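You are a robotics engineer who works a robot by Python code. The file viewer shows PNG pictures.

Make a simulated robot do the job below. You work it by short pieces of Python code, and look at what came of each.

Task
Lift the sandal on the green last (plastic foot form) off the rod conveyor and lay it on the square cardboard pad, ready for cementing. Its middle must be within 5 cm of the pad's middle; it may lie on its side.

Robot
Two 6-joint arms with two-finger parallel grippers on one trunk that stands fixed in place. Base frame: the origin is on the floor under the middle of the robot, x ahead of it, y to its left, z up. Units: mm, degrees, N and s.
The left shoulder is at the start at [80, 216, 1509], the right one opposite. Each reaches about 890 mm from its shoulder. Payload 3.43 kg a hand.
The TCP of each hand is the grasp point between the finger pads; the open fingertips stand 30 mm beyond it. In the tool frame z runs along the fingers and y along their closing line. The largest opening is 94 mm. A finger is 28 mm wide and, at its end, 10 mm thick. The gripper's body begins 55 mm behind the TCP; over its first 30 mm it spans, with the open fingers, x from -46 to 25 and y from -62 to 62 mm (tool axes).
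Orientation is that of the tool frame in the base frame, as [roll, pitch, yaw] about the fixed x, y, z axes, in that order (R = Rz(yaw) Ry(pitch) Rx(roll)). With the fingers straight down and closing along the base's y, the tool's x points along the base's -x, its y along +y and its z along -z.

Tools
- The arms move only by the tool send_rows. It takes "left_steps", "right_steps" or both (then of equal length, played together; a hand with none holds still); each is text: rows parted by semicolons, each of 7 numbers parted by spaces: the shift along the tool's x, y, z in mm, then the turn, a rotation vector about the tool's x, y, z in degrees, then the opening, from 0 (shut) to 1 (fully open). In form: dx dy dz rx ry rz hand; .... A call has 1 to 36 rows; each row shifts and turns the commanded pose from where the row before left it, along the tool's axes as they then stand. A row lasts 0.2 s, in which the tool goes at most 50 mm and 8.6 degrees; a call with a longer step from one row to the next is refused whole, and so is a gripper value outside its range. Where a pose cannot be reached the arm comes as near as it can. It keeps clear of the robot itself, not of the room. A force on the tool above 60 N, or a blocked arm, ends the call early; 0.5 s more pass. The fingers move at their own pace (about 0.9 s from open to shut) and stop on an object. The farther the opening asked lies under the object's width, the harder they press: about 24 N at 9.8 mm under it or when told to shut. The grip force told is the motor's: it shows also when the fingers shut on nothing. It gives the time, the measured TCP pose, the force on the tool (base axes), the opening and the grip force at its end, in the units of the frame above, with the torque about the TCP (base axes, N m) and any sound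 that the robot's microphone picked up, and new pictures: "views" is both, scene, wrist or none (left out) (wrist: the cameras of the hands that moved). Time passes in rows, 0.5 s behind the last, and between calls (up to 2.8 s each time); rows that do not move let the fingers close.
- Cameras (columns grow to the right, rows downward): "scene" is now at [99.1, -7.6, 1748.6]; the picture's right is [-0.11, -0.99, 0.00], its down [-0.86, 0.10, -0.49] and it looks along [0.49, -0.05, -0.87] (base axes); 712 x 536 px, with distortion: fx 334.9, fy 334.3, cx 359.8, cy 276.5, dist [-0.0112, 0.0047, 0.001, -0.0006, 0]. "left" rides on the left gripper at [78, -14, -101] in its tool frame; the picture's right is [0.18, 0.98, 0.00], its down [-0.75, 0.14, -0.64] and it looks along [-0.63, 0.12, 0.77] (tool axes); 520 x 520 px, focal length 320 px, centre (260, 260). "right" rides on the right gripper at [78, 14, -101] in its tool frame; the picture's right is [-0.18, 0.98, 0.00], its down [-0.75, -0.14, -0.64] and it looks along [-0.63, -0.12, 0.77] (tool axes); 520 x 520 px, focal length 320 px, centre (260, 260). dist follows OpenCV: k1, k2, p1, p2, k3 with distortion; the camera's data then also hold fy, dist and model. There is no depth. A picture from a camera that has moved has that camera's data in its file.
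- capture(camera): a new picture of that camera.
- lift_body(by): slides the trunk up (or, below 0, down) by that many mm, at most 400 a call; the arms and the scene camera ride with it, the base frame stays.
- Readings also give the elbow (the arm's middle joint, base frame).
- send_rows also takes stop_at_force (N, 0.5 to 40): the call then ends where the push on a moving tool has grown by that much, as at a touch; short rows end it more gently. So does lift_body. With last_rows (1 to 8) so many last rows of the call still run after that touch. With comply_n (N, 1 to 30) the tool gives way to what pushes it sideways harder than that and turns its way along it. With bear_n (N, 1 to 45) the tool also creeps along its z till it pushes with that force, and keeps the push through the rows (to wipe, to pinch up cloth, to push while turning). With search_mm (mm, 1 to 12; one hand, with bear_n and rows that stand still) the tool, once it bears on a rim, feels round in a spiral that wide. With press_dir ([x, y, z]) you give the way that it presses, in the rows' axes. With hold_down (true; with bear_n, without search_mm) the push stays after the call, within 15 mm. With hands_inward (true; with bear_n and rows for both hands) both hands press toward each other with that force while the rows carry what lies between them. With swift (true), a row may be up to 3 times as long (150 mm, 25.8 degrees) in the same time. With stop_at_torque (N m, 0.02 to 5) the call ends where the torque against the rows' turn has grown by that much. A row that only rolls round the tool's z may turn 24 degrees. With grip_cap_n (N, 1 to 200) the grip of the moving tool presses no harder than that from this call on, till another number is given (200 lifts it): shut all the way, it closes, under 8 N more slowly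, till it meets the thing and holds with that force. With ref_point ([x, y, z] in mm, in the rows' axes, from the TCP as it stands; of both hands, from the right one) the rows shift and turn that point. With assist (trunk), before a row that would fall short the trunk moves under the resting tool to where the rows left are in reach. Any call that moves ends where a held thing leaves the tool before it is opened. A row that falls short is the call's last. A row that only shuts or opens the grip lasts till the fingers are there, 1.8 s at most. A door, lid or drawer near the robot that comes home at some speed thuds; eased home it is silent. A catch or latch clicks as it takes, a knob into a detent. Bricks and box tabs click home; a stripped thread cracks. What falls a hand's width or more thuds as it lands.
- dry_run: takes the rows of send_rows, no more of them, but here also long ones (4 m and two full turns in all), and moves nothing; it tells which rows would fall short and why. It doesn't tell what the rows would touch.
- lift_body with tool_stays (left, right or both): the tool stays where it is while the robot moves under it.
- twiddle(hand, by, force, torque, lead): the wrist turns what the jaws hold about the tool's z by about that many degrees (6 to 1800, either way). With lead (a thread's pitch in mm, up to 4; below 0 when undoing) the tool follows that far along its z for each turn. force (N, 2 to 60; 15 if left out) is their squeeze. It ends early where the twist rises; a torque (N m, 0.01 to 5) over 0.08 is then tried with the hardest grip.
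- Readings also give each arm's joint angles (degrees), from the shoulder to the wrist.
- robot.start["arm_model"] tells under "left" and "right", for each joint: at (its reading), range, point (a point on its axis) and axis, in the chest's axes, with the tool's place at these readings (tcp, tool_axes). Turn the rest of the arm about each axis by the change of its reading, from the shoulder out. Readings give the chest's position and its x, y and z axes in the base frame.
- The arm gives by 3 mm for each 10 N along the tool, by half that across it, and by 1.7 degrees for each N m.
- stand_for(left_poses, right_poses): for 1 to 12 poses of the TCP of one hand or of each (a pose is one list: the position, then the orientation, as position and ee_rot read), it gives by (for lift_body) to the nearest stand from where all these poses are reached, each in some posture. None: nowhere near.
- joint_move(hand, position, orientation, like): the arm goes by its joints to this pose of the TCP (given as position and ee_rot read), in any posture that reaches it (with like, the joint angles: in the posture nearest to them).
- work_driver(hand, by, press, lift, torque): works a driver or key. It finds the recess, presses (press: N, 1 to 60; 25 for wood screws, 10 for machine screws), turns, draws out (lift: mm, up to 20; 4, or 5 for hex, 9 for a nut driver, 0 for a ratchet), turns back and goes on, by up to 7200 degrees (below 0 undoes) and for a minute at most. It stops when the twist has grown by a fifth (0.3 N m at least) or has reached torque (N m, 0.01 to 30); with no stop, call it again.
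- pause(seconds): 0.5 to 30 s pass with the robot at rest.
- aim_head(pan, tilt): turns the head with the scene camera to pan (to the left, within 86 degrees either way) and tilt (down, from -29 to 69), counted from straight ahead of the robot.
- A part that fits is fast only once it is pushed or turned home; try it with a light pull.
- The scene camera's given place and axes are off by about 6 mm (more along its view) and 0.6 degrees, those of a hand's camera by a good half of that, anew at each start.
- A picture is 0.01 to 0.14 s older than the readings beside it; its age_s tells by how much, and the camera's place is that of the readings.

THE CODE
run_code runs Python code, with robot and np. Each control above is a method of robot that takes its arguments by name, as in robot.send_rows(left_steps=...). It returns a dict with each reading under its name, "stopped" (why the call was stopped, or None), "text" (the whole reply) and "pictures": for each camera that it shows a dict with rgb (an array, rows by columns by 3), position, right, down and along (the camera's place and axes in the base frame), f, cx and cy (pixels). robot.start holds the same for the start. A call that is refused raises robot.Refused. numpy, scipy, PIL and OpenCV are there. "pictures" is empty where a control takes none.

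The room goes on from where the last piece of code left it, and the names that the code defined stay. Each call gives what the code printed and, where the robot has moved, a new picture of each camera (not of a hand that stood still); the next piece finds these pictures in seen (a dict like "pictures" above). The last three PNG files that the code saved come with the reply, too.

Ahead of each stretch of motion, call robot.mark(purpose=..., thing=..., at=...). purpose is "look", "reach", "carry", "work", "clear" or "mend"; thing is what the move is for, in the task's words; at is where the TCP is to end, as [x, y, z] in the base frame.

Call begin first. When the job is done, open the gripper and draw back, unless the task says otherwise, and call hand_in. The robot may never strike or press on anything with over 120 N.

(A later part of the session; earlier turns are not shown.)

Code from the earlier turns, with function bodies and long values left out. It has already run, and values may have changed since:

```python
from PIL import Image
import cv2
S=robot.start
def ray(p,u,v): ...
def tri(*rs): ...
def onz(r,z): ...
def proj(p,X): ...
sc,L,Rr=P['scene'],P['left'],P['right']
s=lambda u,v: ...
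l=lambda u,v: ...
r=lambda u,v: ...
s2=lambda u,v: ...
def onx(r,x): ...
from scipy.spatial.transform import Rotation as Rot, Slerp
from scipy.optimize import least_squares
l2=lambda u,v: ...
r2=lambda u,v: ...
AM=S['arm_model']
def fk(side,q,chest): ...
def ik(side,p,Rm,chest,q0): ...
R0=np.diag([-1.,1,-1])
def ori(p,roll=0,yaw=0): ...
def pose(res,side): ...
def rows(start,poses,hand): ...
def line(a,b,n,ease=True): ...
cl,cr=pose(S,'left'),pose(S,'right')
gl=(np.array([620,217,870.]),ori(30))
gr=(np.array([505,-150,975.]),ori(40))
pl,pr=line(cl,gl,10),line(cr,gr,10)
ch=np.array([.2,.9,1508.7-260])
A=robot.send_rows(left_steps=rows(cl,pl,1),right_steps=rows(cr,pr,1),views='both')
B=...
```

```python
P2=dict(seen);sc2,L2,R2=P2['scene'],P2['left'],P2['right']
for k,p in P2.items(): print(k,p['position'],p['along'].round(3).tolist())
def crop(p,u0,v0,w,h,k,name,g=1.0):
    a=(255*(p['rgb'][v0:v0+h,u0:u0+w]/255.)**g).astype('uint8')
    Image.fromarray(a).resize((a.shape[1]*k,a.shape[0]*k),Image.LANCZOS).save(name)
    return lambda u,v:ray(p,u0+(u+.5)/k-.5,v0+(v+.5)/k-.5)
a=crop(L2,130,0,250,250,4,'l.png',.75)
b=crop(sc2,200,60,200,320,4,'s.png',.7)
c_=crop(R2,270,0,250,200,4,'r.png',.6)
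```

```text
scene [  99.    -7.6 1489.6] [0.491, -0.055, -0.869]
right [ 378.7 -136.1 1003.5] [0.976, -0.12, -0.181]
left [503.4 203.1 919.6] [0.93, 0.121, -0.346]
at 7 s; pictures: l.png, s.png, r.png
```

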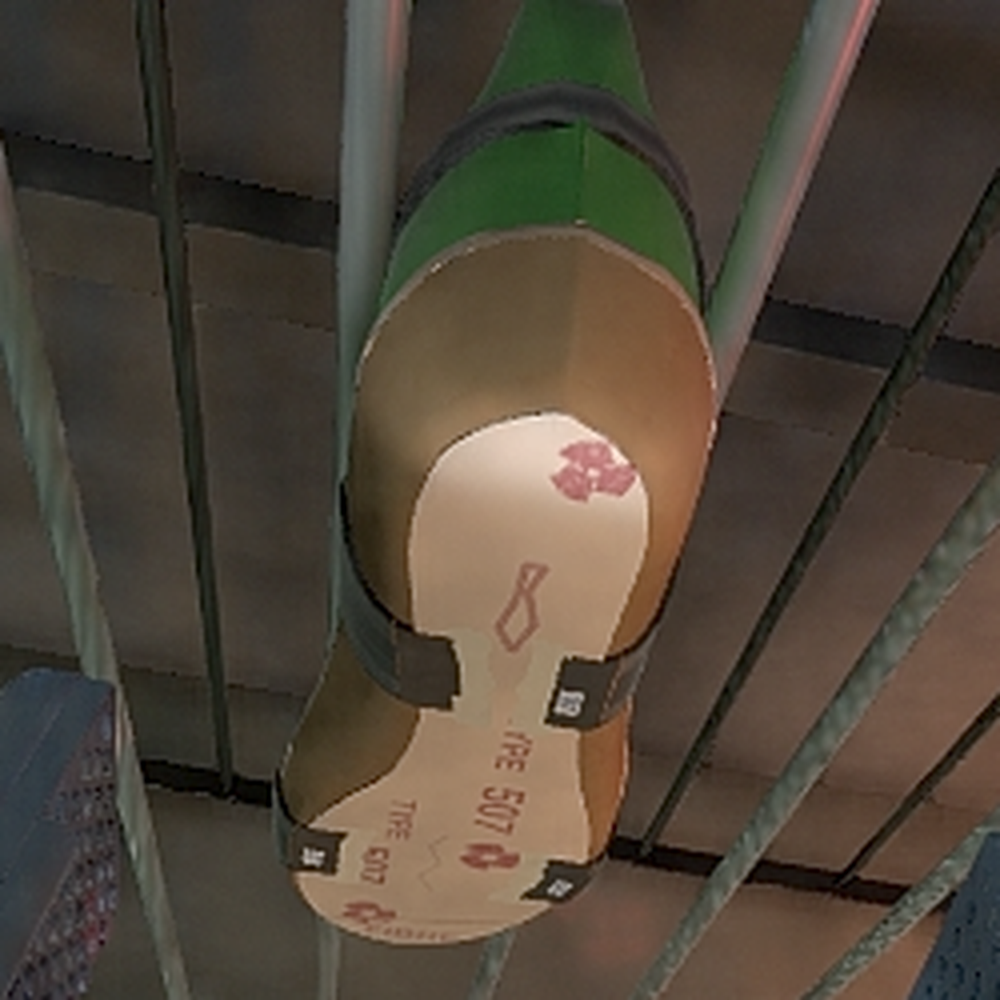

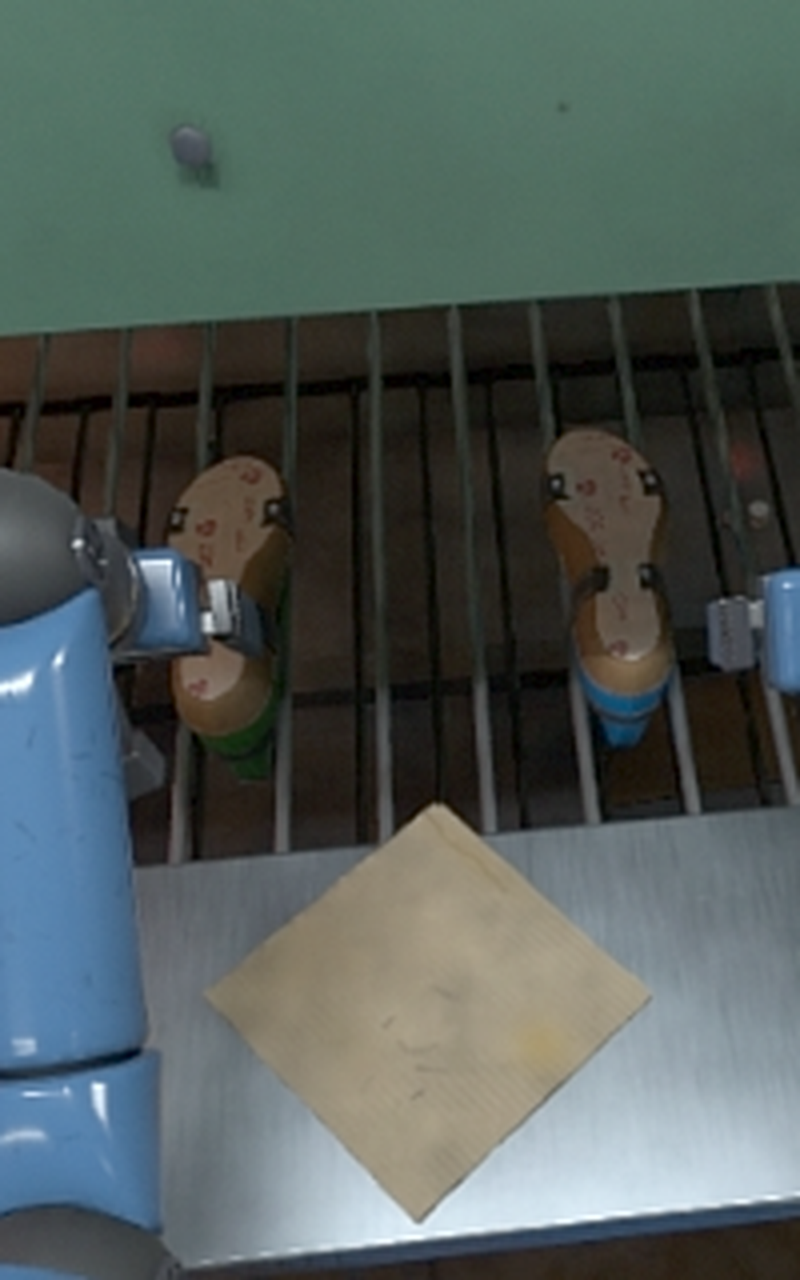

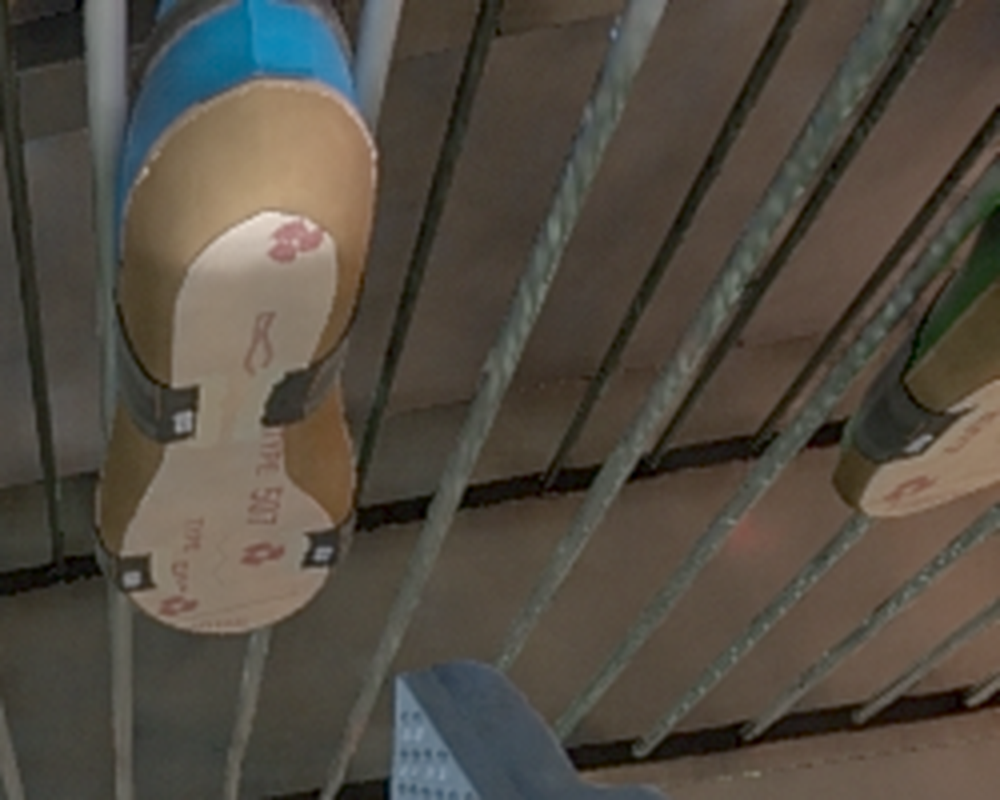

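```python
def px(u0,v0,k): return lambda u,v:np.array([u0+(u+.5)/k-.5,v0+(v+.5)/k-.5])
ps,pl1,pr1=px(150,200,4),px(70,130,4),px(260,100,4)
pa,pb,pc=px(130,0,4),px(200,60,4),px(270,0,4);p2=px(0,0,2)
views={'s1':(sc,0),'s2':(sc2,0),'l1':(L,1),'l2':(L2,1),'r1':(Rr,2),'r2':(R2,2)}
obs={
'flower':{'s1':ps(485,311),'l1':pl1(436,520),'r1':pr1(1026,460),'l2':pa(594,471),'s2':pb(198,689)},
'fish':{'l1':pl1(417,590),'r1':pr1(978,540),'l2':pa(526,592)},
'buckle':{'s1':ps(472,246),'l1':pl1(460,657),'r1':pr1(995,602),'l2':pa(570,703)},
'flower2':{'s1':ps(479,167),'l1':pl1(438,787),'l2':pa(489,857),'s2':pb(205,529)},
'bfR':{'l2':pa(314,857),'s2':pb(273,510),'r2':pc(921,441)},
'bfL':{'l2':pa(559,888),'s2':pb(177,519)},
'flower3':{'l2':pa(369,915),'s2':pb(250,472),'r2':pc(908,490)},
'padfar':{'s1':ps(676,417),'s2':pb(437,802),'l1':p2(8,309),'r1':pr1(648,220)},
'padL':{'s1':ps(502,578),'s2':pb(205,994),'l1':p2(297,92)},
'padR':{'s1':ps(846,576),'s2':pb(652,996),'r1':p2(624,54)},
'padN':{'s1':ps(669,757),'s2':pb(420,1222)},
'Bflower':{'s1':ps(815,277),'s2':pb(619,648),'r1':pr1(224,580),'r2':pc(295,240)},
'Bflower2':{'s2':pb(586,487),'r1':pr1(264,845),'r2':pc(263,554)},
'Bb1':{'s2':pb(645,572),'r1':pr1(173,716),'r2':pc(182,423)},
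'Bb2':{'s2':pb(556,484),'r1':pr1(314,846),'r2':pc(323,551)},
'Bb3':{'s2':pb(651,481),'r1':pr1(159,859),'r2':pc(133,579)},
}
def adj(p,e):
    M=np.c_[p['right'],p['down'],p['along']];q=dict(p)
    q['position']=p['position']+M@e[:3]
    M2=M@Rot.from_rotvec(np.radians(e[3:])).as_matrix()
    q['right'],q['down'],q['along']=M2.T
    return q
def BA():
    names=list(obs)
    X0=[tri(*[ray(views[v][0],*uv) for v,uv in obs[n].items()])[0] for n in names]
    sig=np.array([[4,4,7,.4,.4,.4],[2.2,2.2,3.5,.25,.25,.25],[2.2,2.2,3.5,.25,.25,.25]])
    def f(x):
        E=x[:18].reshape(3,6);X=x[18:].reshape(-1,3);V={k:adj(p,E[i]) for k,(p,i) in views.items()}
        o=[(E/sig).ravel()]
        for n,Xi in zip(names,X):
            for v,uv in obs[n].items(): o.append((proj(V[v],Xi)-uv)/.6)
        z=np.array([X[names.index(n)][2] for n in ('padfar','padL','padR','padN')]);o.append((z-z.mean())/1.)
        return np.concatenate(o)
    o=least_squares(f,np.r_[np.zeros(18),np.ravel(X0)],loss='soft_l1')
    return o.x[:18].reshape(3,6),dict(zip(names,o.x[18:].reshape(-1,3))),np.sqrt(np.mean(o.fun**2))
E,X,rms=BA();print(E.round(2).tolist(),rms)
for n in X:print(n,X[n])
padc=np.mean([X[n] for n in ('padfar','padL','padR','padN')],0);print('pad',padc)
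V={k:adj(p,E[i]) for k,(p,i) in views.items()}
print('hood knob',tri(ray(V['s1'],*ps(531,62)),ray(V['s2'],*pb(188,143))),'spot',tri(ray(V['s1'],*ps(782,32)),ray(V['s2'],*pb(563,106))))
for x in (520,540,560,580): print(x,onx(ray(V['s1'],*ps(500,149)),x),onx(ray(V['s2'],*pb(300,316)),x))
for z in (725,735,745):
    print(z,[ (n,onz(ray(V['l2'],*pa(*q)),z)[:2].tolist()) for n,q in [('heel',(580,228)),('hR',(355,380)),('hL',(716,400)),('wR',(340,590)),('wL',(660,630)),('w2R',(330,650)),('w2L',(632,710)),('fR',(273,790)),('fL',(615,840)),('toe',(400,945))]])
for z in (695,700,705): print(z,[onz(ray(V['l2'],*pa(*q)),z) for q in [(378,20),(835,20)]],[onz(ray(V['s2'],*pb(*q)),z) for q in [(282,830),(179,840)]])
```

```text
[[-3.69, 2.27, -0.59, -0.46, 0.51, -0.16], [-3.8, -0.55, 3.18, -0.13, 0.71, -0.33], [1.09, -0.4, 2.03, 0.21, 0.12, -0.16]] 0.6092056681644147
flower [678.9 227.  748.1]
fish [714.3 221.3 746.9]
buckle [748.5 237.7 746.2]
flower2 [831.1 231.8 743.6]
bfR [846.4 182.2 744.3]
bfL [843.9 254.6 743.1]
flower3 [887.6 200.7 741.2]
padfar [545.8  65.4 785.1]
padL [431.3 201.7 785.1]
padR [403.  -49.8 785.3]
padN [288.   84.9 785.1]
Bflower [682.4 -60.8 748. ]
Bflower2 [846.5 -53.4 741.8]
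Bb1 [753.4 -87.6 744.6]
Bb2 [850.1 -30.5 743. ]
Bb3 [ 847.4 -103.4  742. ]
pad [417.   75.6 785.2]
hood knob (array([ 559.7,  100.1, 1204.9]), [0.1, 0.1]) spot (array([ 563.5,  -31. , 1207.9]), [0.4, 0.4])
520 [ 520.   119.4 1186. ] [ 520.    70.  1162.1]
540 [ 540.   125.2 1159.4] [ 540.    73.5 1146.6]
560 [ 560.   131.  1132.8] [ 560.    77.  1131.1]
580 [ 580.   136.9 1106.3] [ 580.    80.5 1115.7]
725 [('heel', [653.3, 217.1]), ('hR', [692.6, 183.2]), ('hL', [679.6, 248.5]), ('wR', [752.2, 183.0]), ('wL', [744.5, 256.5]), ('w2R', [775.1, 181.6]), ('w2L', [776.4, 258.3]), ('fR', [847.4, 167.4]), ('fL', [842.1, 270.3]), ('toe', [944.8, 213.8])]
735 [('heel', [645.7, 216.2]), ('hR', [683.0, 184.0]), ('hL', [670.7, 246.0]), ('wR', [739.5, 183.9]), ('wL', [732.2, 253.5]), ('w2R', [761.2, 182.5]), ('w2L', [762.5, 255.2]), ('fR', [829.7, 169.0]), ('fL', [824.7, 266.6]), ('toe', [922.1, 213.0])]
745 [('heel', [638.1, 215.3]), ('hR', [673.4, 184.9]), ('hL', [661.7, 243.5]), ('wR', [726.8, 184.7]), ('wL', [719.9, 250.6]), ('w2R', [747.3, 183.4]), ('w2L', [748.6, 252.2]), ('fR', [812.1, 170.7]), ('fL', [807.4, 263.0]), ('toe', [899.5, 212.3])]
695 [array([649.3, 180.4, 695. ]), array([632.5, 251.2, 695. ])] [array([592.7, 181.3, 695. ]), array([592.3, 251.2, 695. ])]
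700 [array([646.1, 180.8, 700. ]), array([629.7, 250. , 700. ])] [array([589.6, 180.2, 700. ]), array([589.1, 249.6, 700. ])]
705 [array([642.9, 181.2, 705. ]), array([626.9, 248.8, 705. ])] [array([586.5, 179. , 705. ]), array([586., 248., 705.])]
at 7 s; pictures: none, as the robot has not moved
```

```python
cl=pose(B,'left')
for nm,cam in (('raw',L2),('adj',V['l2'])):
    print(nm,[proj(cam,cl[0]+cl[1]@np.array(t)) for t in [(14,-47,30),(14,47,30),(-14,-47,30),(-14,47,30)]])
    for uv,yy in (((158.5,171),-47),((377,208),47),((159,228),-47),((356,256),47)):
        o,d=ray(cam,*uv);o=cl[1].T@(o-cl[0]);d=cl[1].T@d
        print('   at z=30',o+d*(30-o[2])/d[2])
print('cone',tri(ray(V['l1'],*pl1(457,328)),ray(V['s2'],*pb(255,780)),ray(V['s1'],*ps(520,376))))
print('Bcone',tri(ray(V['r1'],*pr1(184,423)),ray(V['s2'],*pb(622,747))))
print('heel rim',tri(ray(V['l1'],*pl1(425,419)),ray(V['l2'],*pa(580,226)),ray(V['s2'],*pb(222,737))))
# rods: fit y,z of the two rods carrying the sandal
def rodfit(lst):
    Am=[];bm=[]
    for v,uv in lst:
        o,d=ray(V[v],*uv);n=np.array([d[2],-d[1]]);n/=np.linalg.norm(n);Am.append(n);bm.append(n@o[1:])
    x=np.linalg.lstsq(np.array(Am),np.array(bm),rcond=None)[0];return x,np.array(Am)@x-bm
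print(rodfit([('l1',pl1(332,125)),('l2',pa(378,20)),('s2',pb(282,830)),('r1',pr1(892,110))]))
print(rodfit([('l1',pl1(95,80)),('s2',pb(386,820)),('r1',pr1(660,235)),('l2',(123,5))]))
print(rodfit([('l1',p2(66,278)),('s2',pb(489,820)),('r1',pr1(466,190)),('l2',(24,5)),('r2',pc(642,15))]))
```

```text
raw [array([159.9, 167.2]), array([367.3, 203.1]), array([160.6, 221.6]), array([345.8, 249.9])]
   at z=30 [ 12.1 -47.6  30. ]
   at z=30 [12.4 52.5 30. ]
   at z=30 [-17.9 -47.8  30. ]
   at z=30 [-16.9  53.7  30. ]
adj [array([162.9, 164.7]), array([374. , 203.3]), array([162.4, 220.6]), array([350.7, 250.7])]
   at z=30 [ 10.8 -48.8  30. ]
   at z=30 [12.  49.4 30. ]
   at z=30 [-18.6 -48.6  30. ]
   at z=30 [-16.8  51.   30. ]
cone (array([667.9, 215. , 646.3]), [0.6, 1.9, 1.7])
Bcone (array([681.4, -63.2, 628.4]), [0.2, 0.2])
heel rim (array([655.1, 217.3, 723.1]), [0.6, 0.6, 0.0])
(array([180.7, 695.4]), array([-0. , -0.3,  0.5, -0.3]))
(array([110.6, 692.2]), array([-2. , -0.1, -0.1,  2.1]))
(array([ 40.4, 691.7]), array([-1.7, -0.8,  0.1,  2.1,  0.6]))
at 7 s; pictures: none, as the robot has not moved
```

```python
def bez(ctrl,t):
    c=[np.array(x,float) for x in ctrl]
    while len(c)>1:c=[(1-t)*a+t*b for a,b in zip(c,c[1:])]
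    return c[0]
G=np.array([750,219,740.]);Rg=ori(30)
pre=G-48*Rg[:,2]
n=8;ts=np.arange(1,n+1)/n;ts=ts*ts*(3-2*ts)
path=[(bez([cl[0],pre-40*Rg[:,2],pre],t),Rg) for t in ts]
robot.mark(purpose='reach',thing='sandal on the green last',at=G.tolist())
C=robot.send_rows(left_steps=rows(cl,path,1));print(pre);print(C['text'])
```

```text
[726.  219.  781.6]
time: 8.9
left_position: [724.8, 220.5, 781.4]
left_ee_rot: [179.8, 29.9, -179.9]
left_ft_force: [0.9, 0.1, 0.6]
left_moment: [-0.01, 0.01, 0.03]
left_grip_width: 93.9
left_grip_force: 0.1
left_joint angles: [0.5, 31.8, 0.0, 64.2, 0.1, -66.1, -0.4]
left_elbow: [302.9, 215.1, 961.8]
right_position: [504.6, -149.8, 975.8]
right_ee_rot: [-179.7, 40.1, -179.8]
right_ft_force: [0.7, 0.4, -0.5]
right_moment: [-0.01, -0.02, 0.01]
right_grip_width: 94.3
right_grip_force: 0.1
right_joint angles: [-12.8, 7.8, 0.0, 136.9, -8.6, -105.2, 7.5]
right_elbow: [160.9, -197.8, 896.3]
left joints allow a turn about the tool's z of: [170.0, -170.0]
trunk travel left (down, up): [-580.0, 260.0]
chest position: [0.7, -0.7, 1249.7]
chest axes: [[1.0, 0.0, -0.0003], [0.0, 1.0, 0.0], [0.0003, 0.0, 1.0]]
head pan, tilt: [-6.3, 60.4]
at 9 s; pictures: scene, left
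```

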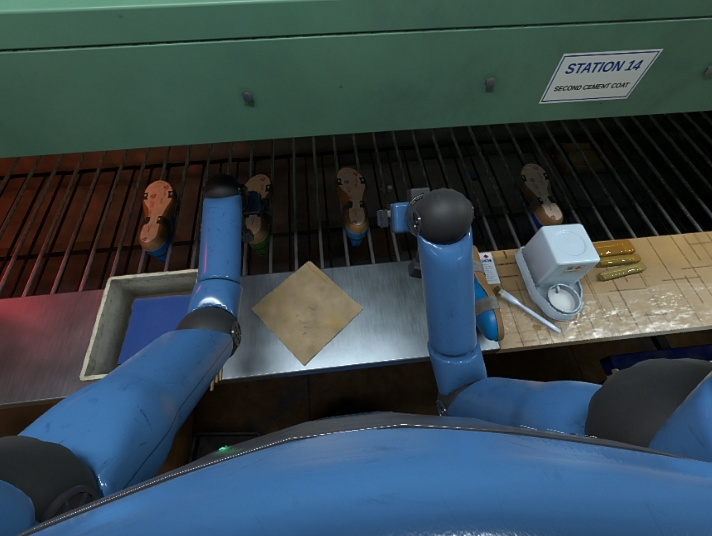

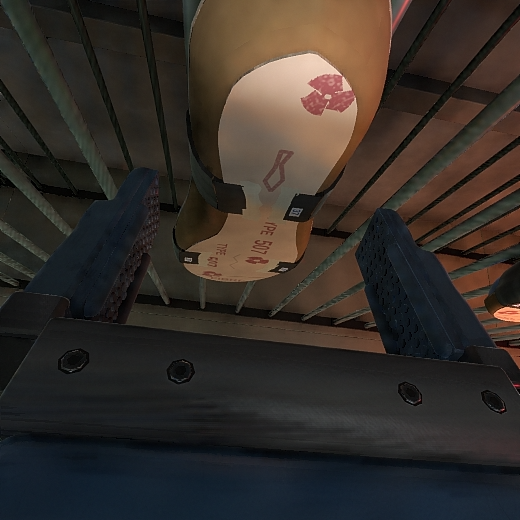

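```python
L3=seen['left'];views['l3']=(L3,1)
obs['flower']['l3']=np.array([327.5,96.]);obs['buckle']['l3']=np.array([296,212.]);obs['flower2']['l3']=np.array([257,260.5]);obs['bfR']['l3']=np.array([188,259.5]);obs['bfL']['l3']=np.array([283,269.5])
E,X,rms=BA();V={k:adj(p,E[i]) for k,(p,i) in views.items()}
print(E.round(2).tolist(),rms,{n:X[n] for n in ('flower','buckle','flower2')})
padc=np.mean([X[n] for n in ('padfar','padL','padR','padN')],0);print('pad',padc)
img=cv2.resize((255*(L3['rgb']/255.)**.7).astype('uint8'),None,fx=2,fy=2,interpolation=cv2.INTER_CUBIC)
for yy,col in ((-47,(0,255,0)),(47,(0,255,0)),(-37,(255,255,0)),(37,(255,255,0))):
    q=np.array([proj(V['l3'],G+Rg@np.array(t))*2 for t in [(14,yy,30),(-14,yy,30),(-14,yy,0),(14,yy,0)]]).astype(np.int32)
    cv2.polylines(img,[q],True,col,1)
Image.fromarray(img[:700]).save('l.png')
```

```text
[[-5.7, -0.08, 3.36, -0.57, 0.65, -0.07], [-3.74, -1.49, 6.28, -0.22, 0.18, -0.52], [1.19, 0.14, 3.2, 0.29, 0.11, -0.06]] 0.6287895443800909 {'flower': array([677.3, 224.2, 751.1]), 'buckle': array([745.9, 234.4, 749.1]), 'flower2': array([827.7, 228.2, 746.4])}
pad [417.9  74.9 787. ]
at 9 s; pictures: l.png
```

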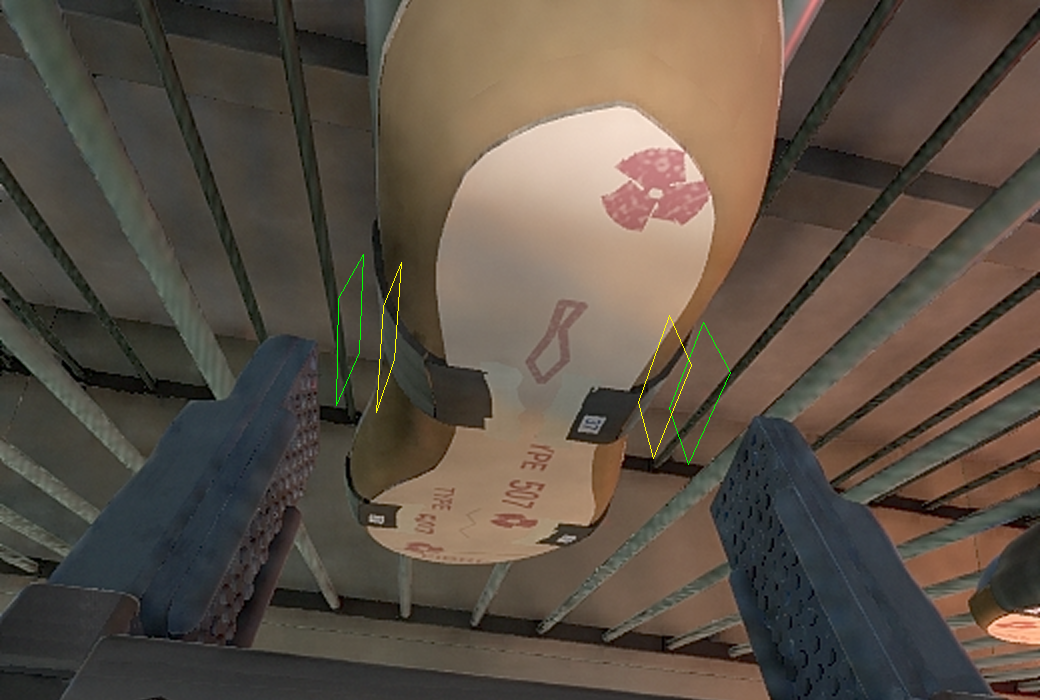

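```python
G=np.array([750,217.5,741.]);cl=pose(C,'left')
path=line(cl,(G,Rg),5)
D_=robot.send_rows(left_steps=rows(cl,path,1),stop_at_force=8);print(D_['stopped'],D_['left_position'],D_['left_ft_force'])
if not D_['stopped']:
    F=robot.send_rows(left_steps='0 0 0 0 0 0 0');print(F['text'])
```

```text
None [748.3, 214.7, 740.5] [-0.5, -0.3, -0.2]
time: 12.4
left_position: [749.9, 216.8, 740.0]
left_ee_rot: [180.0, 29.9, 179.7]
left_ft_force: [-0.6, 5.6, 0.4]
left_mean force: [-0.25, 2.58, 0.39]
left_moment: [-0.05, 0.0, -0.06]
left_grip_width: 76.1
left_grip_force: 23.6
left_joint angles: [0.1, 38.9, 0.0, 44.7, 0.1, -53.7, -0.4]
left_elbow: [335.4, 217.2, 988.0]
right_position: [504.4, -149.5, 975.9]
right_ee_rot: [-179.7, 40.1, -179.8]
right_ft_force: [-0.3, -0.5, -0.2]
right_mean force: [0.03, 0.1, -0.02]
right_moment: [0.04, 0.01, 0.01]
right_grip_width: 94.3
right_grip_force: 0.1
right_joint angles: [-12.7, 7.8, 0.0, 136.9, -8.6, -105.2, 7.5]
right_elbow: [160.9, -197.8, 896.3]
left joints allow a turn about the tool's z of: [170.0, -170.0]
trunk travel left (down, up): [-580.0, 260.0]
chest position: [-0.3, 1.6, 1250.7]
chest axes: [[1.0, 0.0003, -0.0001], [-0.0003, 1.0, -0.0006], [0.0001, 0.0006, 1.0]]
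head pan, tilt: [-6.3, 60.4]
at 12 s; pictures: scene, left
```

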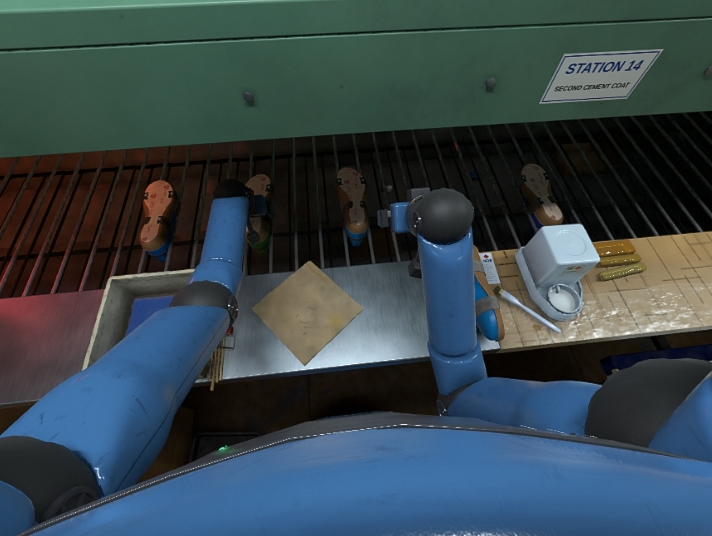

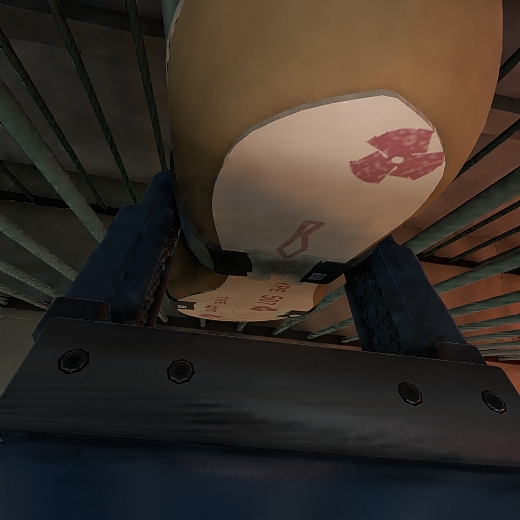

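```python
L4=seen['left'];grasp=pose(F,'left')
cmd=(G.copy(),Rg)
up=(np.array([742,217.5,846.]),Rg)
robot.mark(purpose='carry',thing='sandal on the green last',at=up[0].tolist())
H=robot.send_rows(left_steps=rows(cmd,line(cmd,up,8),0));print(H['text']);cmd=up
```

```text
time: 14.9
left_position: [742.6, 214.3, 843.9]
left_ee_rot: [-179.7, 29.6, -179.8]
left_ft_force: [0.3, -0.2, -6.1]
left_moment: [0.02, 0.16, 0.02]
left_grip_width: 73.9
left_grip_force: 23.4
left_joint angles: [-0.1, 36.2, 0.0, 68.4, 0.3, -74.9, 0.1]
left_elbow: [324.4, 216.7, 977.8]
right_position: [505.7, -149.6, 975.5]
right_ee_rot: [-179.8, 40.0, -179.9]
right_ft_force: [0.0, 0.1, 0.2]
right_moment: [-0.02, 0.0, 0.03]
right_grip_width: 94.3
right_grip_force: 0.0
right_joint angles: [-12.8, 7.8, 0.0, 136.9, -8.5, -105.3, 7.5]
right_elbow: [160.9, -197.8, 896.3]
left joints allow a turn about the tool's z of: [170.0, -170.0]
trunk travel left (down, up): [-580.0, 260.0]
chest position: [1.9, 0.6, 1249.4]
chest axes: [[1.0, 0.0, -0.0011], [0.0, 1.0, -0.0003], [0.0011, 0.0003, 1.0]]
head pan, tilt: [-6.3, 60.4]
at 15 s; pictures: scene, left
```

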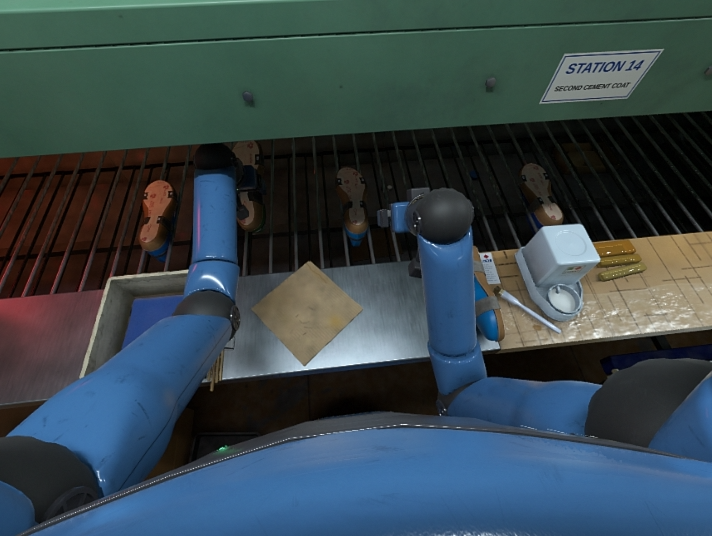

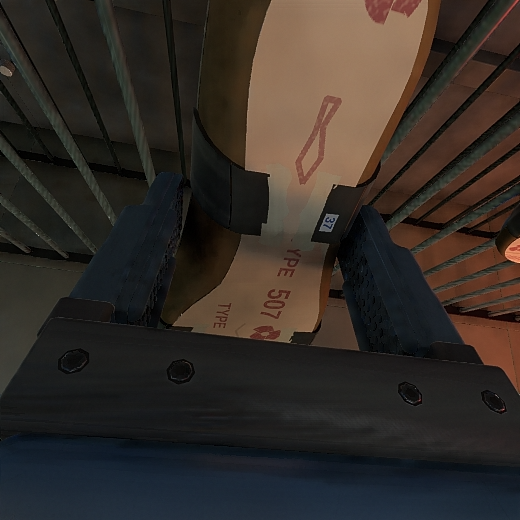

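```python
L5,sc5=seen['left'],seen['scene']
R5=robot.capture(camera='right')['pictures']['right']
crop(L5,130,0,330,360,3,'l.png',.65)
crop(sc5,170,110,140,160,7,'s.png',.6)
crop(R5,320,0,200,300,4,'r.png',.6)
```

```text
at 15 s; pictures: l.png, s.png, r.png
```

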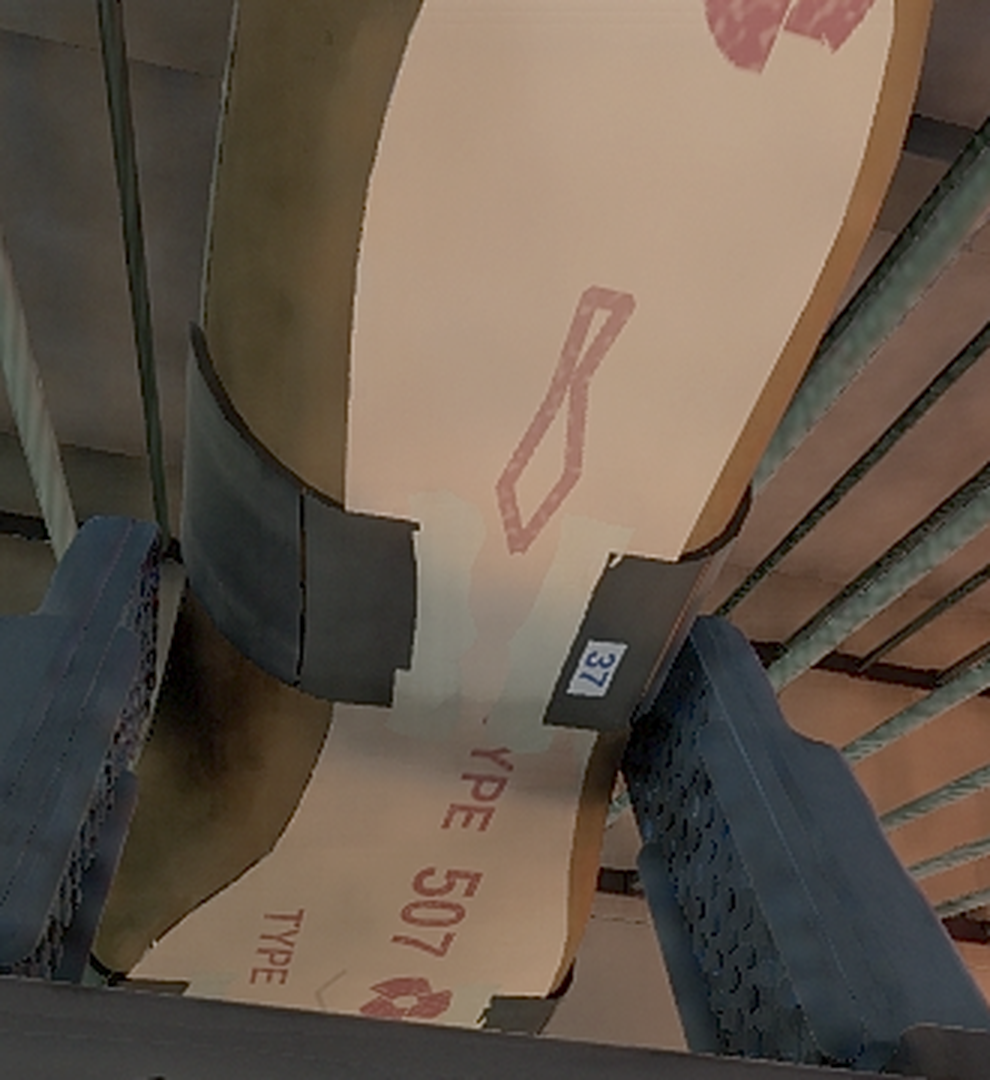

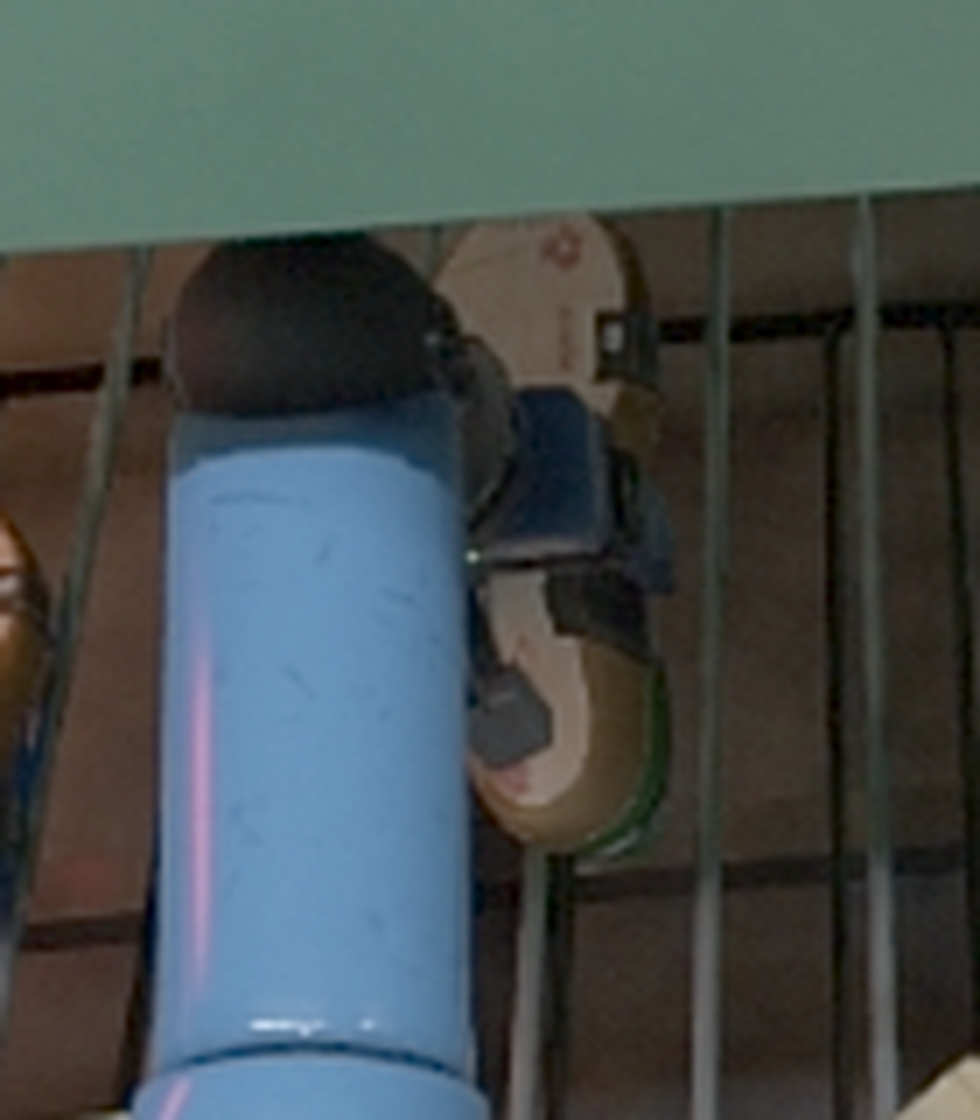

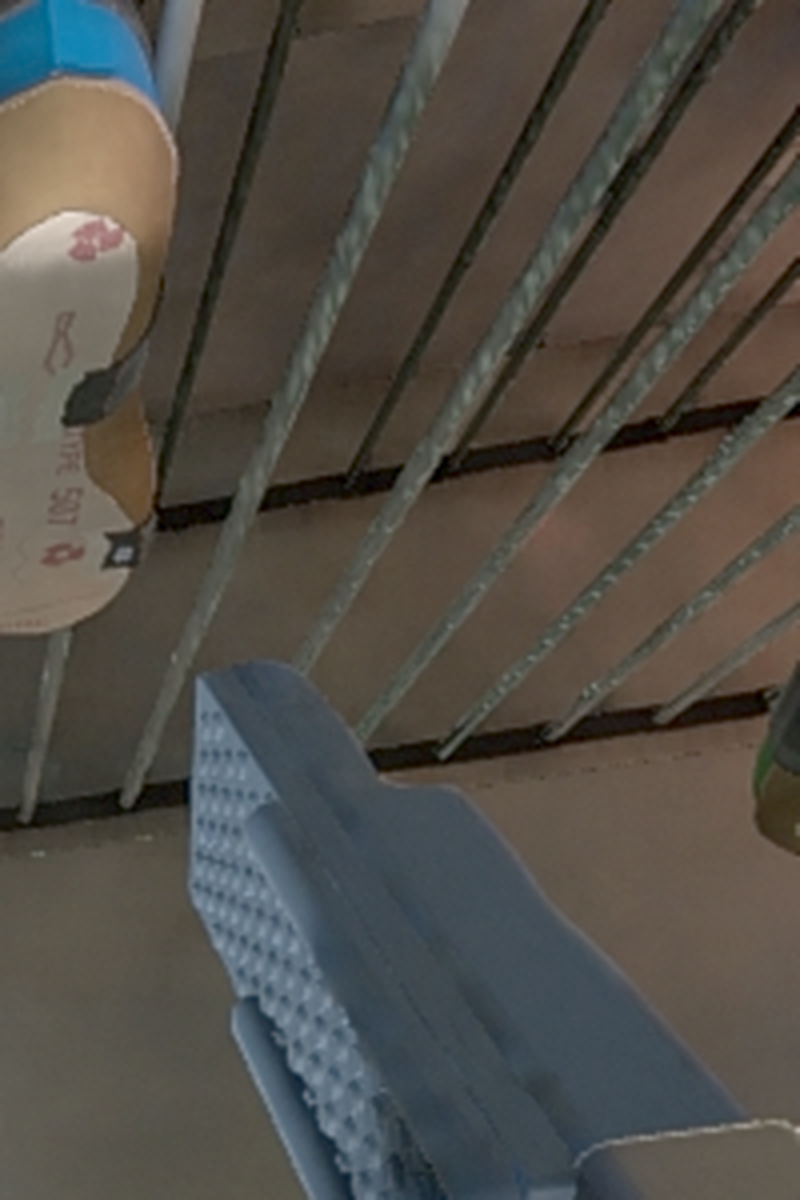

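```python
M={n:X[n].copy() for n in ('flower','buckle','flower2','bfR','bfL','flower3')}
M['fishtip']=onz(ray(V['l3'],*p2(540,383)),749.8)
M['fishtail']=onz(ray(V['l3'],*p2(572,302)),750.5)
M['strapR']=onz(ray(V['l3'],*p2(487,371)),750)
print(M)
def fitpose(ob,x0=None):
    c0=np.array([765,217,725.])
    def f(x):
        Rm=Rot.from_rotvec(x[3:]).as_matrix()
        return np.concatenate([proj(cam,Rm@(M[n]-c0)+x[:3])-uv for cam,n,uv in ob])
    o=least_squares(f,x0,x_scale=[1,1,1,.01,.01,.01])
    Rm=Rot.from_rotvec(o.x[3:]).as_matrix()
    print('pivot',o.x[:3],'rpy',Rot.from_matrix(Rm).as_euler('xyz',degrees=True),'res',o.fun)
    return Rm,o.x[:3]-Rm@c0
q5=px(130,0,3);s5=px(170,110,7);cL=adj(L5,E[1]);cS=adj(sc5,E[0])
ob=[(cL,'buckle',q5(597,668)),(cL,'fishtip',q5(517,553)),(cL,'fishtail',q5(610,290)),(cL,'strapR',q5(418,522)),(cL,'flower2',q5(407,1002)),
    (cS,'flower3',s5(562,245)),(cS,'bfR',s5(613,337)),(cS,'flower',s5(512,776))]
Ro,to=fitpose(ob,np.array([760,215,825,0,-.4,0]))
c4=adj(L4,E[1])
fitpose([(c4,'flower',np.array([397,160.])),(c4,'buckle',np.array([318,276.])),(c4,'bfR',np.array([186,305.])),(c4,'fishtip',np.array([285,259.])),(c4,'bfL',np.array([294,314.]))],np.array([765,217,725,0,0,0.]))
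for n,p in dict(heel=[655,217,725],coneB=[668,215,640],coneF=[770,215,635],toe=[912,213,738],com=[760,217,698]).items():print(n,Ro@np.array(p)+to)
```

```text
{'flower': array([677.3, 224.2, 751.1]), 'buckle': array([745.9, 234.4, 749.1]), 'flower2': array([827.7, 228.2, 746.4]), 'bfR': array([841.7, 178.9, 748.3]), 'bfL': array([839.9, 250.3, 746. ]), 'flower3': array([883. , 197.3, 744.2]), 'fishtip': array([731.1, 218.6, 749.8]), 'fishtail': array([703.1, 218.8, 750.5]), 'strapR': array([729.8, 206.9, 750. ])}
pivot [761.8 215.8 818.8] rpy [ -3.2 -25.7  -1.1] res [ 0.7  0.4 -0.4 -1.   0.1  0.3 -0.2  0.3 -0.4 -0.3 -0.5 -0.9 -0.3 -0.   0.1  0.7]
pivot [764.6 216.6 725.2] rpy [-0.4  0.5  0.5] res [-0.4  0.3  0.7 -0.2 -2.3 -0.1  0.5 -0.6  1.7  0.4]
heel [662.8 217.8 771. ]
coneB [711.1 210.  700.3]
coneF [805.2 207.9 740.1]
toe [888.4 210.1 894.5]
com [769.  214.2 792.3]
at 15 s; pictures: none, as the robot has not moved
```

```python
Pz=robot.pause(seconds=1.0);print(Pz['time'],Pz['left_position'],Pz['left_grip_width'],Pz.get('left_mean force'),Pz['left_ft_force'],Pz['left_moment'])
L6=robot.capture(camera='left')['pictures']['left']
def track(A_,B_,uv,h=14,s=40):
    u,v=int(round(uv[0])),int(round(uv[1]))
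    ga=cv2.cvtColor(A_['rgb'],cv2.COLOR_RGB2GRAY);gb=cv2.cvtColor(B_['rgb'],cv2.COLOR_RGB2GRAY)
    t=ga[v-h:v+h+1,u-h:u+h+1];v0,u0=max(v-h-s,0),max(u-h-s,0)
    m=cv2.matchTemplate(gb[v0:v+h+s+1,u0:u+h+s+1],t,cv2.TM_CCOEFF_NORMED);_,mx,_,loc=cv2.minMaxLoc(m)
    return np.array([u0+loc[0]+h-u,v0+loc[1]+h-v]),round(mx,2)
for _,n,uv in ob[:4]:print(n,track(L5,L6,uv))
c3=pose(C,'left')
for uv in [(158,171),(135,168),(113,199),(95,202),(80,228),(24,290),(377,208),(396,211),(418,247),(433,254),(480,345)]:
    o,d=ray(V['l3'],*uv);o=c3[1].T@(o-c3[0]);d=c3[1].T@d;print(uv,o+d*(13-o[0])/d[0])
crop(L6,140,100,280,220,4,'l.png',.5)
```

```text
15.9 [742.8, 214.3, 843.9] 73.9 [0.06, -0.15, -5.9] [0.1, 0.9, -6.3] [0.04, 0.16, 0.03]
buckle (array([0, 0]), 1.0)
fishtip (array([0, 0]), 0.99)
fishtail (array([0, 0]), 1.0)
strapR (array([0, 0]), 1.0)
(158, 171) [ 13.  -48.   25.4]
(135, 168) [ 13.  -56.6  24.4]
(113, 199) [ 13.  -56.5   0.2]
(95, 202) [ 13.  -60.9  -3.3]
(80, 228) [ 13.  -59.6 -17.7]
(24, 290) [ 13.  -61.2 -43. ]
(377, 208) [13.  45.2 27.7]
(396, 211) [13.  54.3 28.2]
(418, 247) [13.  54.4  2.3]
(433, 254) [13.  59.3 -0.7]
(480, 345) [ 13.   55.3 -41.4]
at 16 s; pictures: scene, l.png
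```

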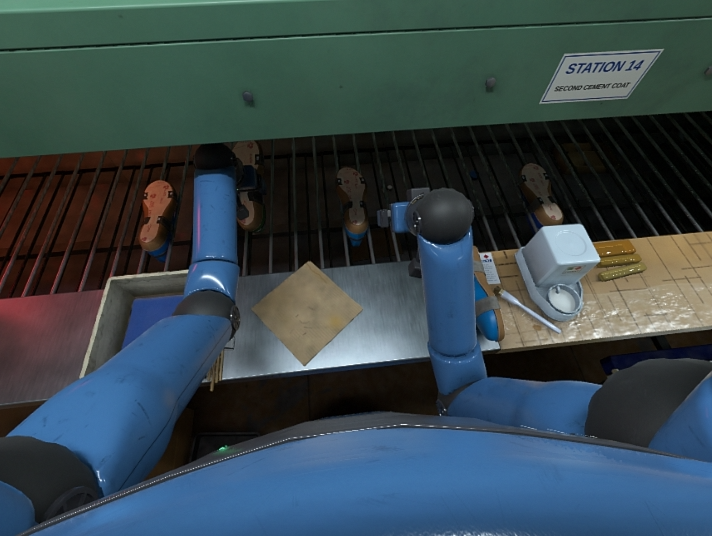

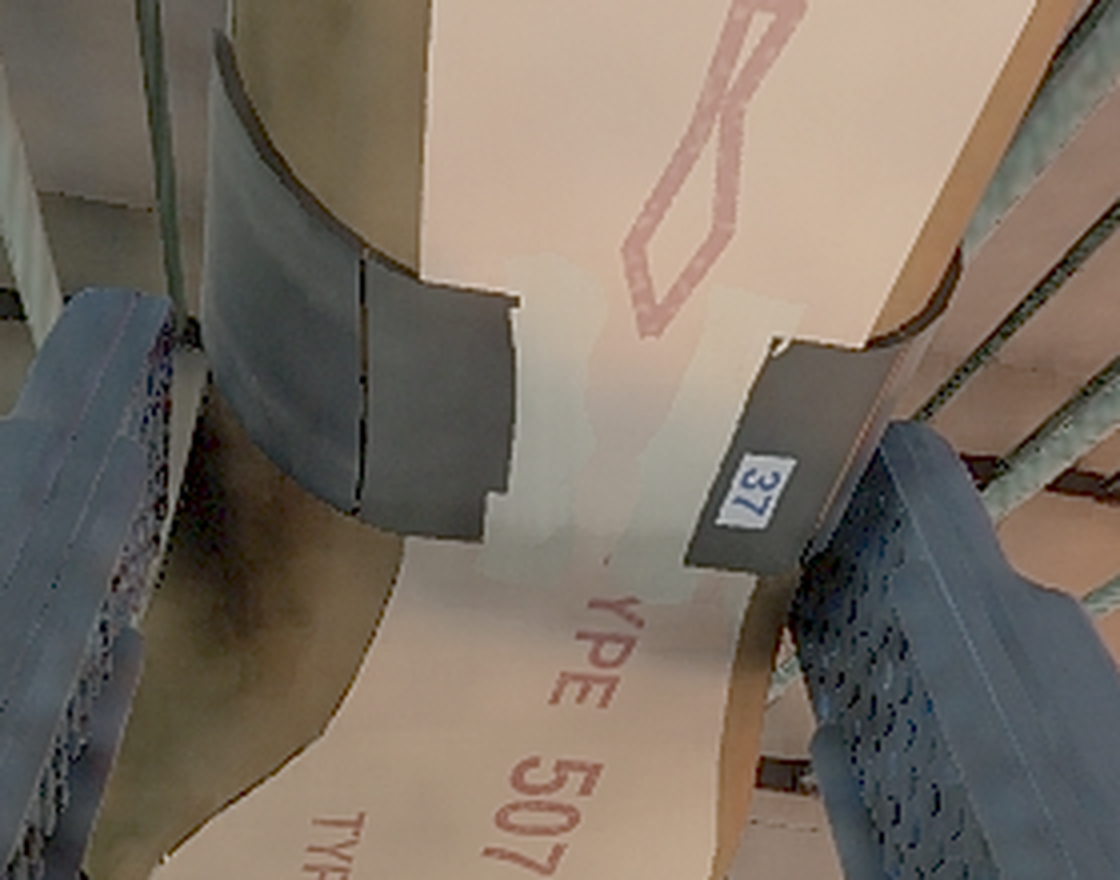

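```python
from scipy.interpolate import PchipInterpolator
hp,hR=pose(H,'left')
model=dict(heel=[655,217,725],coneB=[666,227,638],coneB2=[666,203,638],coneF=[770,228,635],heelL=[690,248,724],ballL=[840,266,728],toe=[912,213,738],mid=[770,217,695])
inhand={n:hR.T@(Ro@np.array(p,float)+to-hp) for n,p in model.items()}
Rf=ori(30,-64,25)
low=min((Rf@v)[2] for v in inhand.values())
fin=np.r_[(padc-Rf@inhand['mid'])[:2]+[2,-2],786.5-low];print('final',fin)
above=fin+[0,0,24]
K=np.array([[0,742,217.5,846,0,0],[4,738,214,870,-3,0],[9,715,178,884,-28,6],[14,660,128,897,-54,17],[19,560,104,899,-64,24],[25,420,fin[1],894,-64,25],[30,*above,-64,25]],float)
Kx=np.vstack([np.r_[-1,K[0,1:]],K,np.r_[31,K[-1,1:]]])
W=PchipInterpolator(Kx[:,0],Kx[:,1:])(np.arange(1,31))
path=[(w[:3],ori(30,w[3],w[4])) for w in W]
q=np.array(H['left_joint angles']);ch=np.array(H['chest position'])
for (p,Rm),w in zip(path,W):
    q,e=ik('left',p,Rm,ch,q);pts=fk('left',q,ch)[2];o=np.array([p+Rm@v for v in inhand.values()])
    print(w,'q',q[[0,1,3,4,5,6]].round(),'el',pts[3].round(),'wr',pts[5].round(),'min',o.min(0).round(),'maxy',o[:,1].max().round())
print(robot.dry_run(left_steps=rows(cmd,path,0))['text'])
```

```text
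final [367.3  97.8 858.4]
[741.7 217.2 849.   -0.2   0. ] q [  0.  36.  70.   0. -76.  -0.] el [323. 217. 977.] wr [ 639.  218. 1027.] min [662. 201. 702.] maxy 266.0
[740.8 216.5 856.1  -0.9   0. ] q [  0.  36.  71.   1. -77.  -0.] el [324. 217. 977.] wr [ 638.  219. 1034.] min [661. 199. 709.] maxy 266.0
[739.5 215.4 864.1  -1.8   0. ] q [  0.  36.  72.   2. -78.   0.] el [324. 218. 978.] wr [ 637.  221. 1042.] min [660. 195. 717.] maxy 265.0
[738. 214. 870.  -3.   0.] q [  1.  36.  73.   3. -79.   0.] el [324. 219. 977.] wr [ 636.  223. 1047.] min [659. 191. 723.] maxy 264.0
[735.6 210.6 873.5  -5.6   0.4] q [  1.  35.  75.   5. -80.   1.] el [322. 221. 976.] wr [ 633.  227. 1050.] min [656. 181. 726.] maxy 261.0
[731.9 204.3 876.4 -10.3   1.4] q [  2.  35.  76.   9. -81.   3.] el [319. 224. 973.] wr [ 629.  233. 1051.] min [653. 162. 730.] maxy 256.0
[727.  196.  879.  -16.1   2.8] q [  3.  34.  78.  14. -81.   6.] el [313. 226. 969.] wr [ 622.  240. 1050.] min [649. 139. 735.] maxy 250.0
[721.3 186.9 881.4 -22.3   4.4] q [  3.  32.  79.  19. -80.   9.] el [306. 229. 963.] wr [ 614.  246. 1046.] min [644. 115. 742.] maxy 242.0
[715. 178. 884. -28.   6.] q [  4.  30.  82.  23. -79.  12.] el [297. 230. 956.] wr [ 604.  250. 1041.] min [639.  93. 750.] maxy 234.0
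[707.4 168.5 887.  -33.5   7.9] q [  4.  28.  84.  27. -78.  16.] el [286. 230. 948.] wr [ 592.  251. 1035.] min [634.  71. 760.] maxy 226.0
[697.8 157.5 890.2 -39.4  10.2] q [  4.  25.  87.  31. -75.  20.] el [271. 229. 938.] wr [ 577.  250. 1027.] min [627.  49. 771.] maxy 216.0
[686.5 146.3 893.2 -45.2  12.6] q [  4.  22.  91.  34. -72.  23.] el [253. 227. 928.] wr [ 559.  247. 1018.] min [620.  27. 784.] maxy 211.0
[673.8 136.  895.6 -50.3  15. ] q [  3.  19.  94.  36. -69.  27.] el [233. 225. 919.] wr [ 539.  241. 1009.] min [611.  10. 795.] maxy 209.0
[660. 128. 897. -54.  17.] q [  3.  15.  98.  37. -66.  30.] el [214. 222. 910.] wr [ 520.  235. 1001.] min [601.  -3. 804.] maxy 208.0
[644.  121.6 897.7 -56.9  18.8] q [  2.  12. 101.  38. -64.  32.] el [193. 220. 903.] wr [499. 229. 995.] min [588. -12. 810.] maxy 207.0
[624.9 115.7 898.2 -59.6  20.5] q [  1.   8. 105.  38. -61.  35.] el [169. 218. 896.] wr [475. 223. 988.] min [572. -21. 817.] maxy 206.0
[603.9 110.6 898.6 -61.9  22.1] q [  0.   4. 109.  38. -58.  37.] el [144. 216. 891.] wr [450. 217. 982.] min [554. -28. 822.] maxy 206.0
[581.9 106.6 898.9 -63.4  23.4] q [ -1.  -0. 113.  37. -56.  39.] el [118. 216. 887.] wr [425. 212. 978.] min [534. -32. 826.] maxy 205.0
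[560. 104. 899. -64.  24.] q [ -1.  -4. 117.  37. -55.  40.] el [ 95. 216. 886.] wr [401. 208. 977.] min [514. -35. 827.] maxy 204.0
[536.7 102.3 898.8 -64.   24.3] q [ -2.  -7. 121.  36. -55.  41.] el [ 71. 217. 885.] wr [378. 206. 977.] min [491. -37. 827.] maxy 203.0
[511.  100.9 898.3 -64.   24.5] q [ -3. -12. 124.  35. -54.  41.] el [ 45. 218. 887.] wr [352. 203. 976.] min [466. -38. 826.] maxy 202.0
[484.6  99.6 897.4 -64.   24.7] q [ -3. -16. 128.  35. -53.  42.] el [ 17. 220. 891.] wr [325. 202. 975.] min [440. -39. 825.] maxy 201.0
[459.5  98.7 896.4 -64.   24.9] q [ -4. -20. 131.  34. -51.  42.] el [-10. 223. 897.] wr [299. 200. 974.] min [415. -40. 824.] maxy 200.0
[437.3  98.  895.2 -64.   25. ] q [ -5. -24. 133.  34. -49.  41.] el [-34. 226. 904.] wr [277. 199. 973.] min [393. -41. 823.] maxy 200.0
[420.   97.8 894.  -64.   25. ] q [ -5. -28. 135.  34. -48.  41.] el [-53. 229. 911.] wr [260. 199. 972.] min [375. -41. 822.] maxy 200.0
[405.3  97.8 892.  -64.   25. ] q [ -6. -30. 136.  35. -46.  40.] el [-69. 232. 918.] wr [245. 199. 970.] min [361. -41. 820.] maxy 200.0
[391.1  97.8 889.  -64.   25. ] q [ -7. -33. 137.  35. -44.  39.] el [-84. 235. 926.] wr [231. 199. 967.] min [346. -41. 817.] maxy 200.0
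[379.   97.8 885.9 -64.   25. ] q [ -7. -35. 138.  36. -42.  38.] el [-97. 238. 933.] wr [219. 199. 964.] min [334. -41. 814.] maxy 200.0
[370.5  97.8 883.4 -64.   25. ] q [ -8. -37. 138.  36. -41.  38.] el [-106.  241.  938.] wr [210. 199. 961.] min [326. -41. 812.] maxy 200.0
[367.3  97.8 882.4 -64.   25. ] q [ -8. -38. 138.  36. -40.  37.] el [-109.  242.  940.] wr [207. 199. 960.] min [323. -41. 810.] maxy 200.0
every row is in reach
at 16 s; pictures: scene
```

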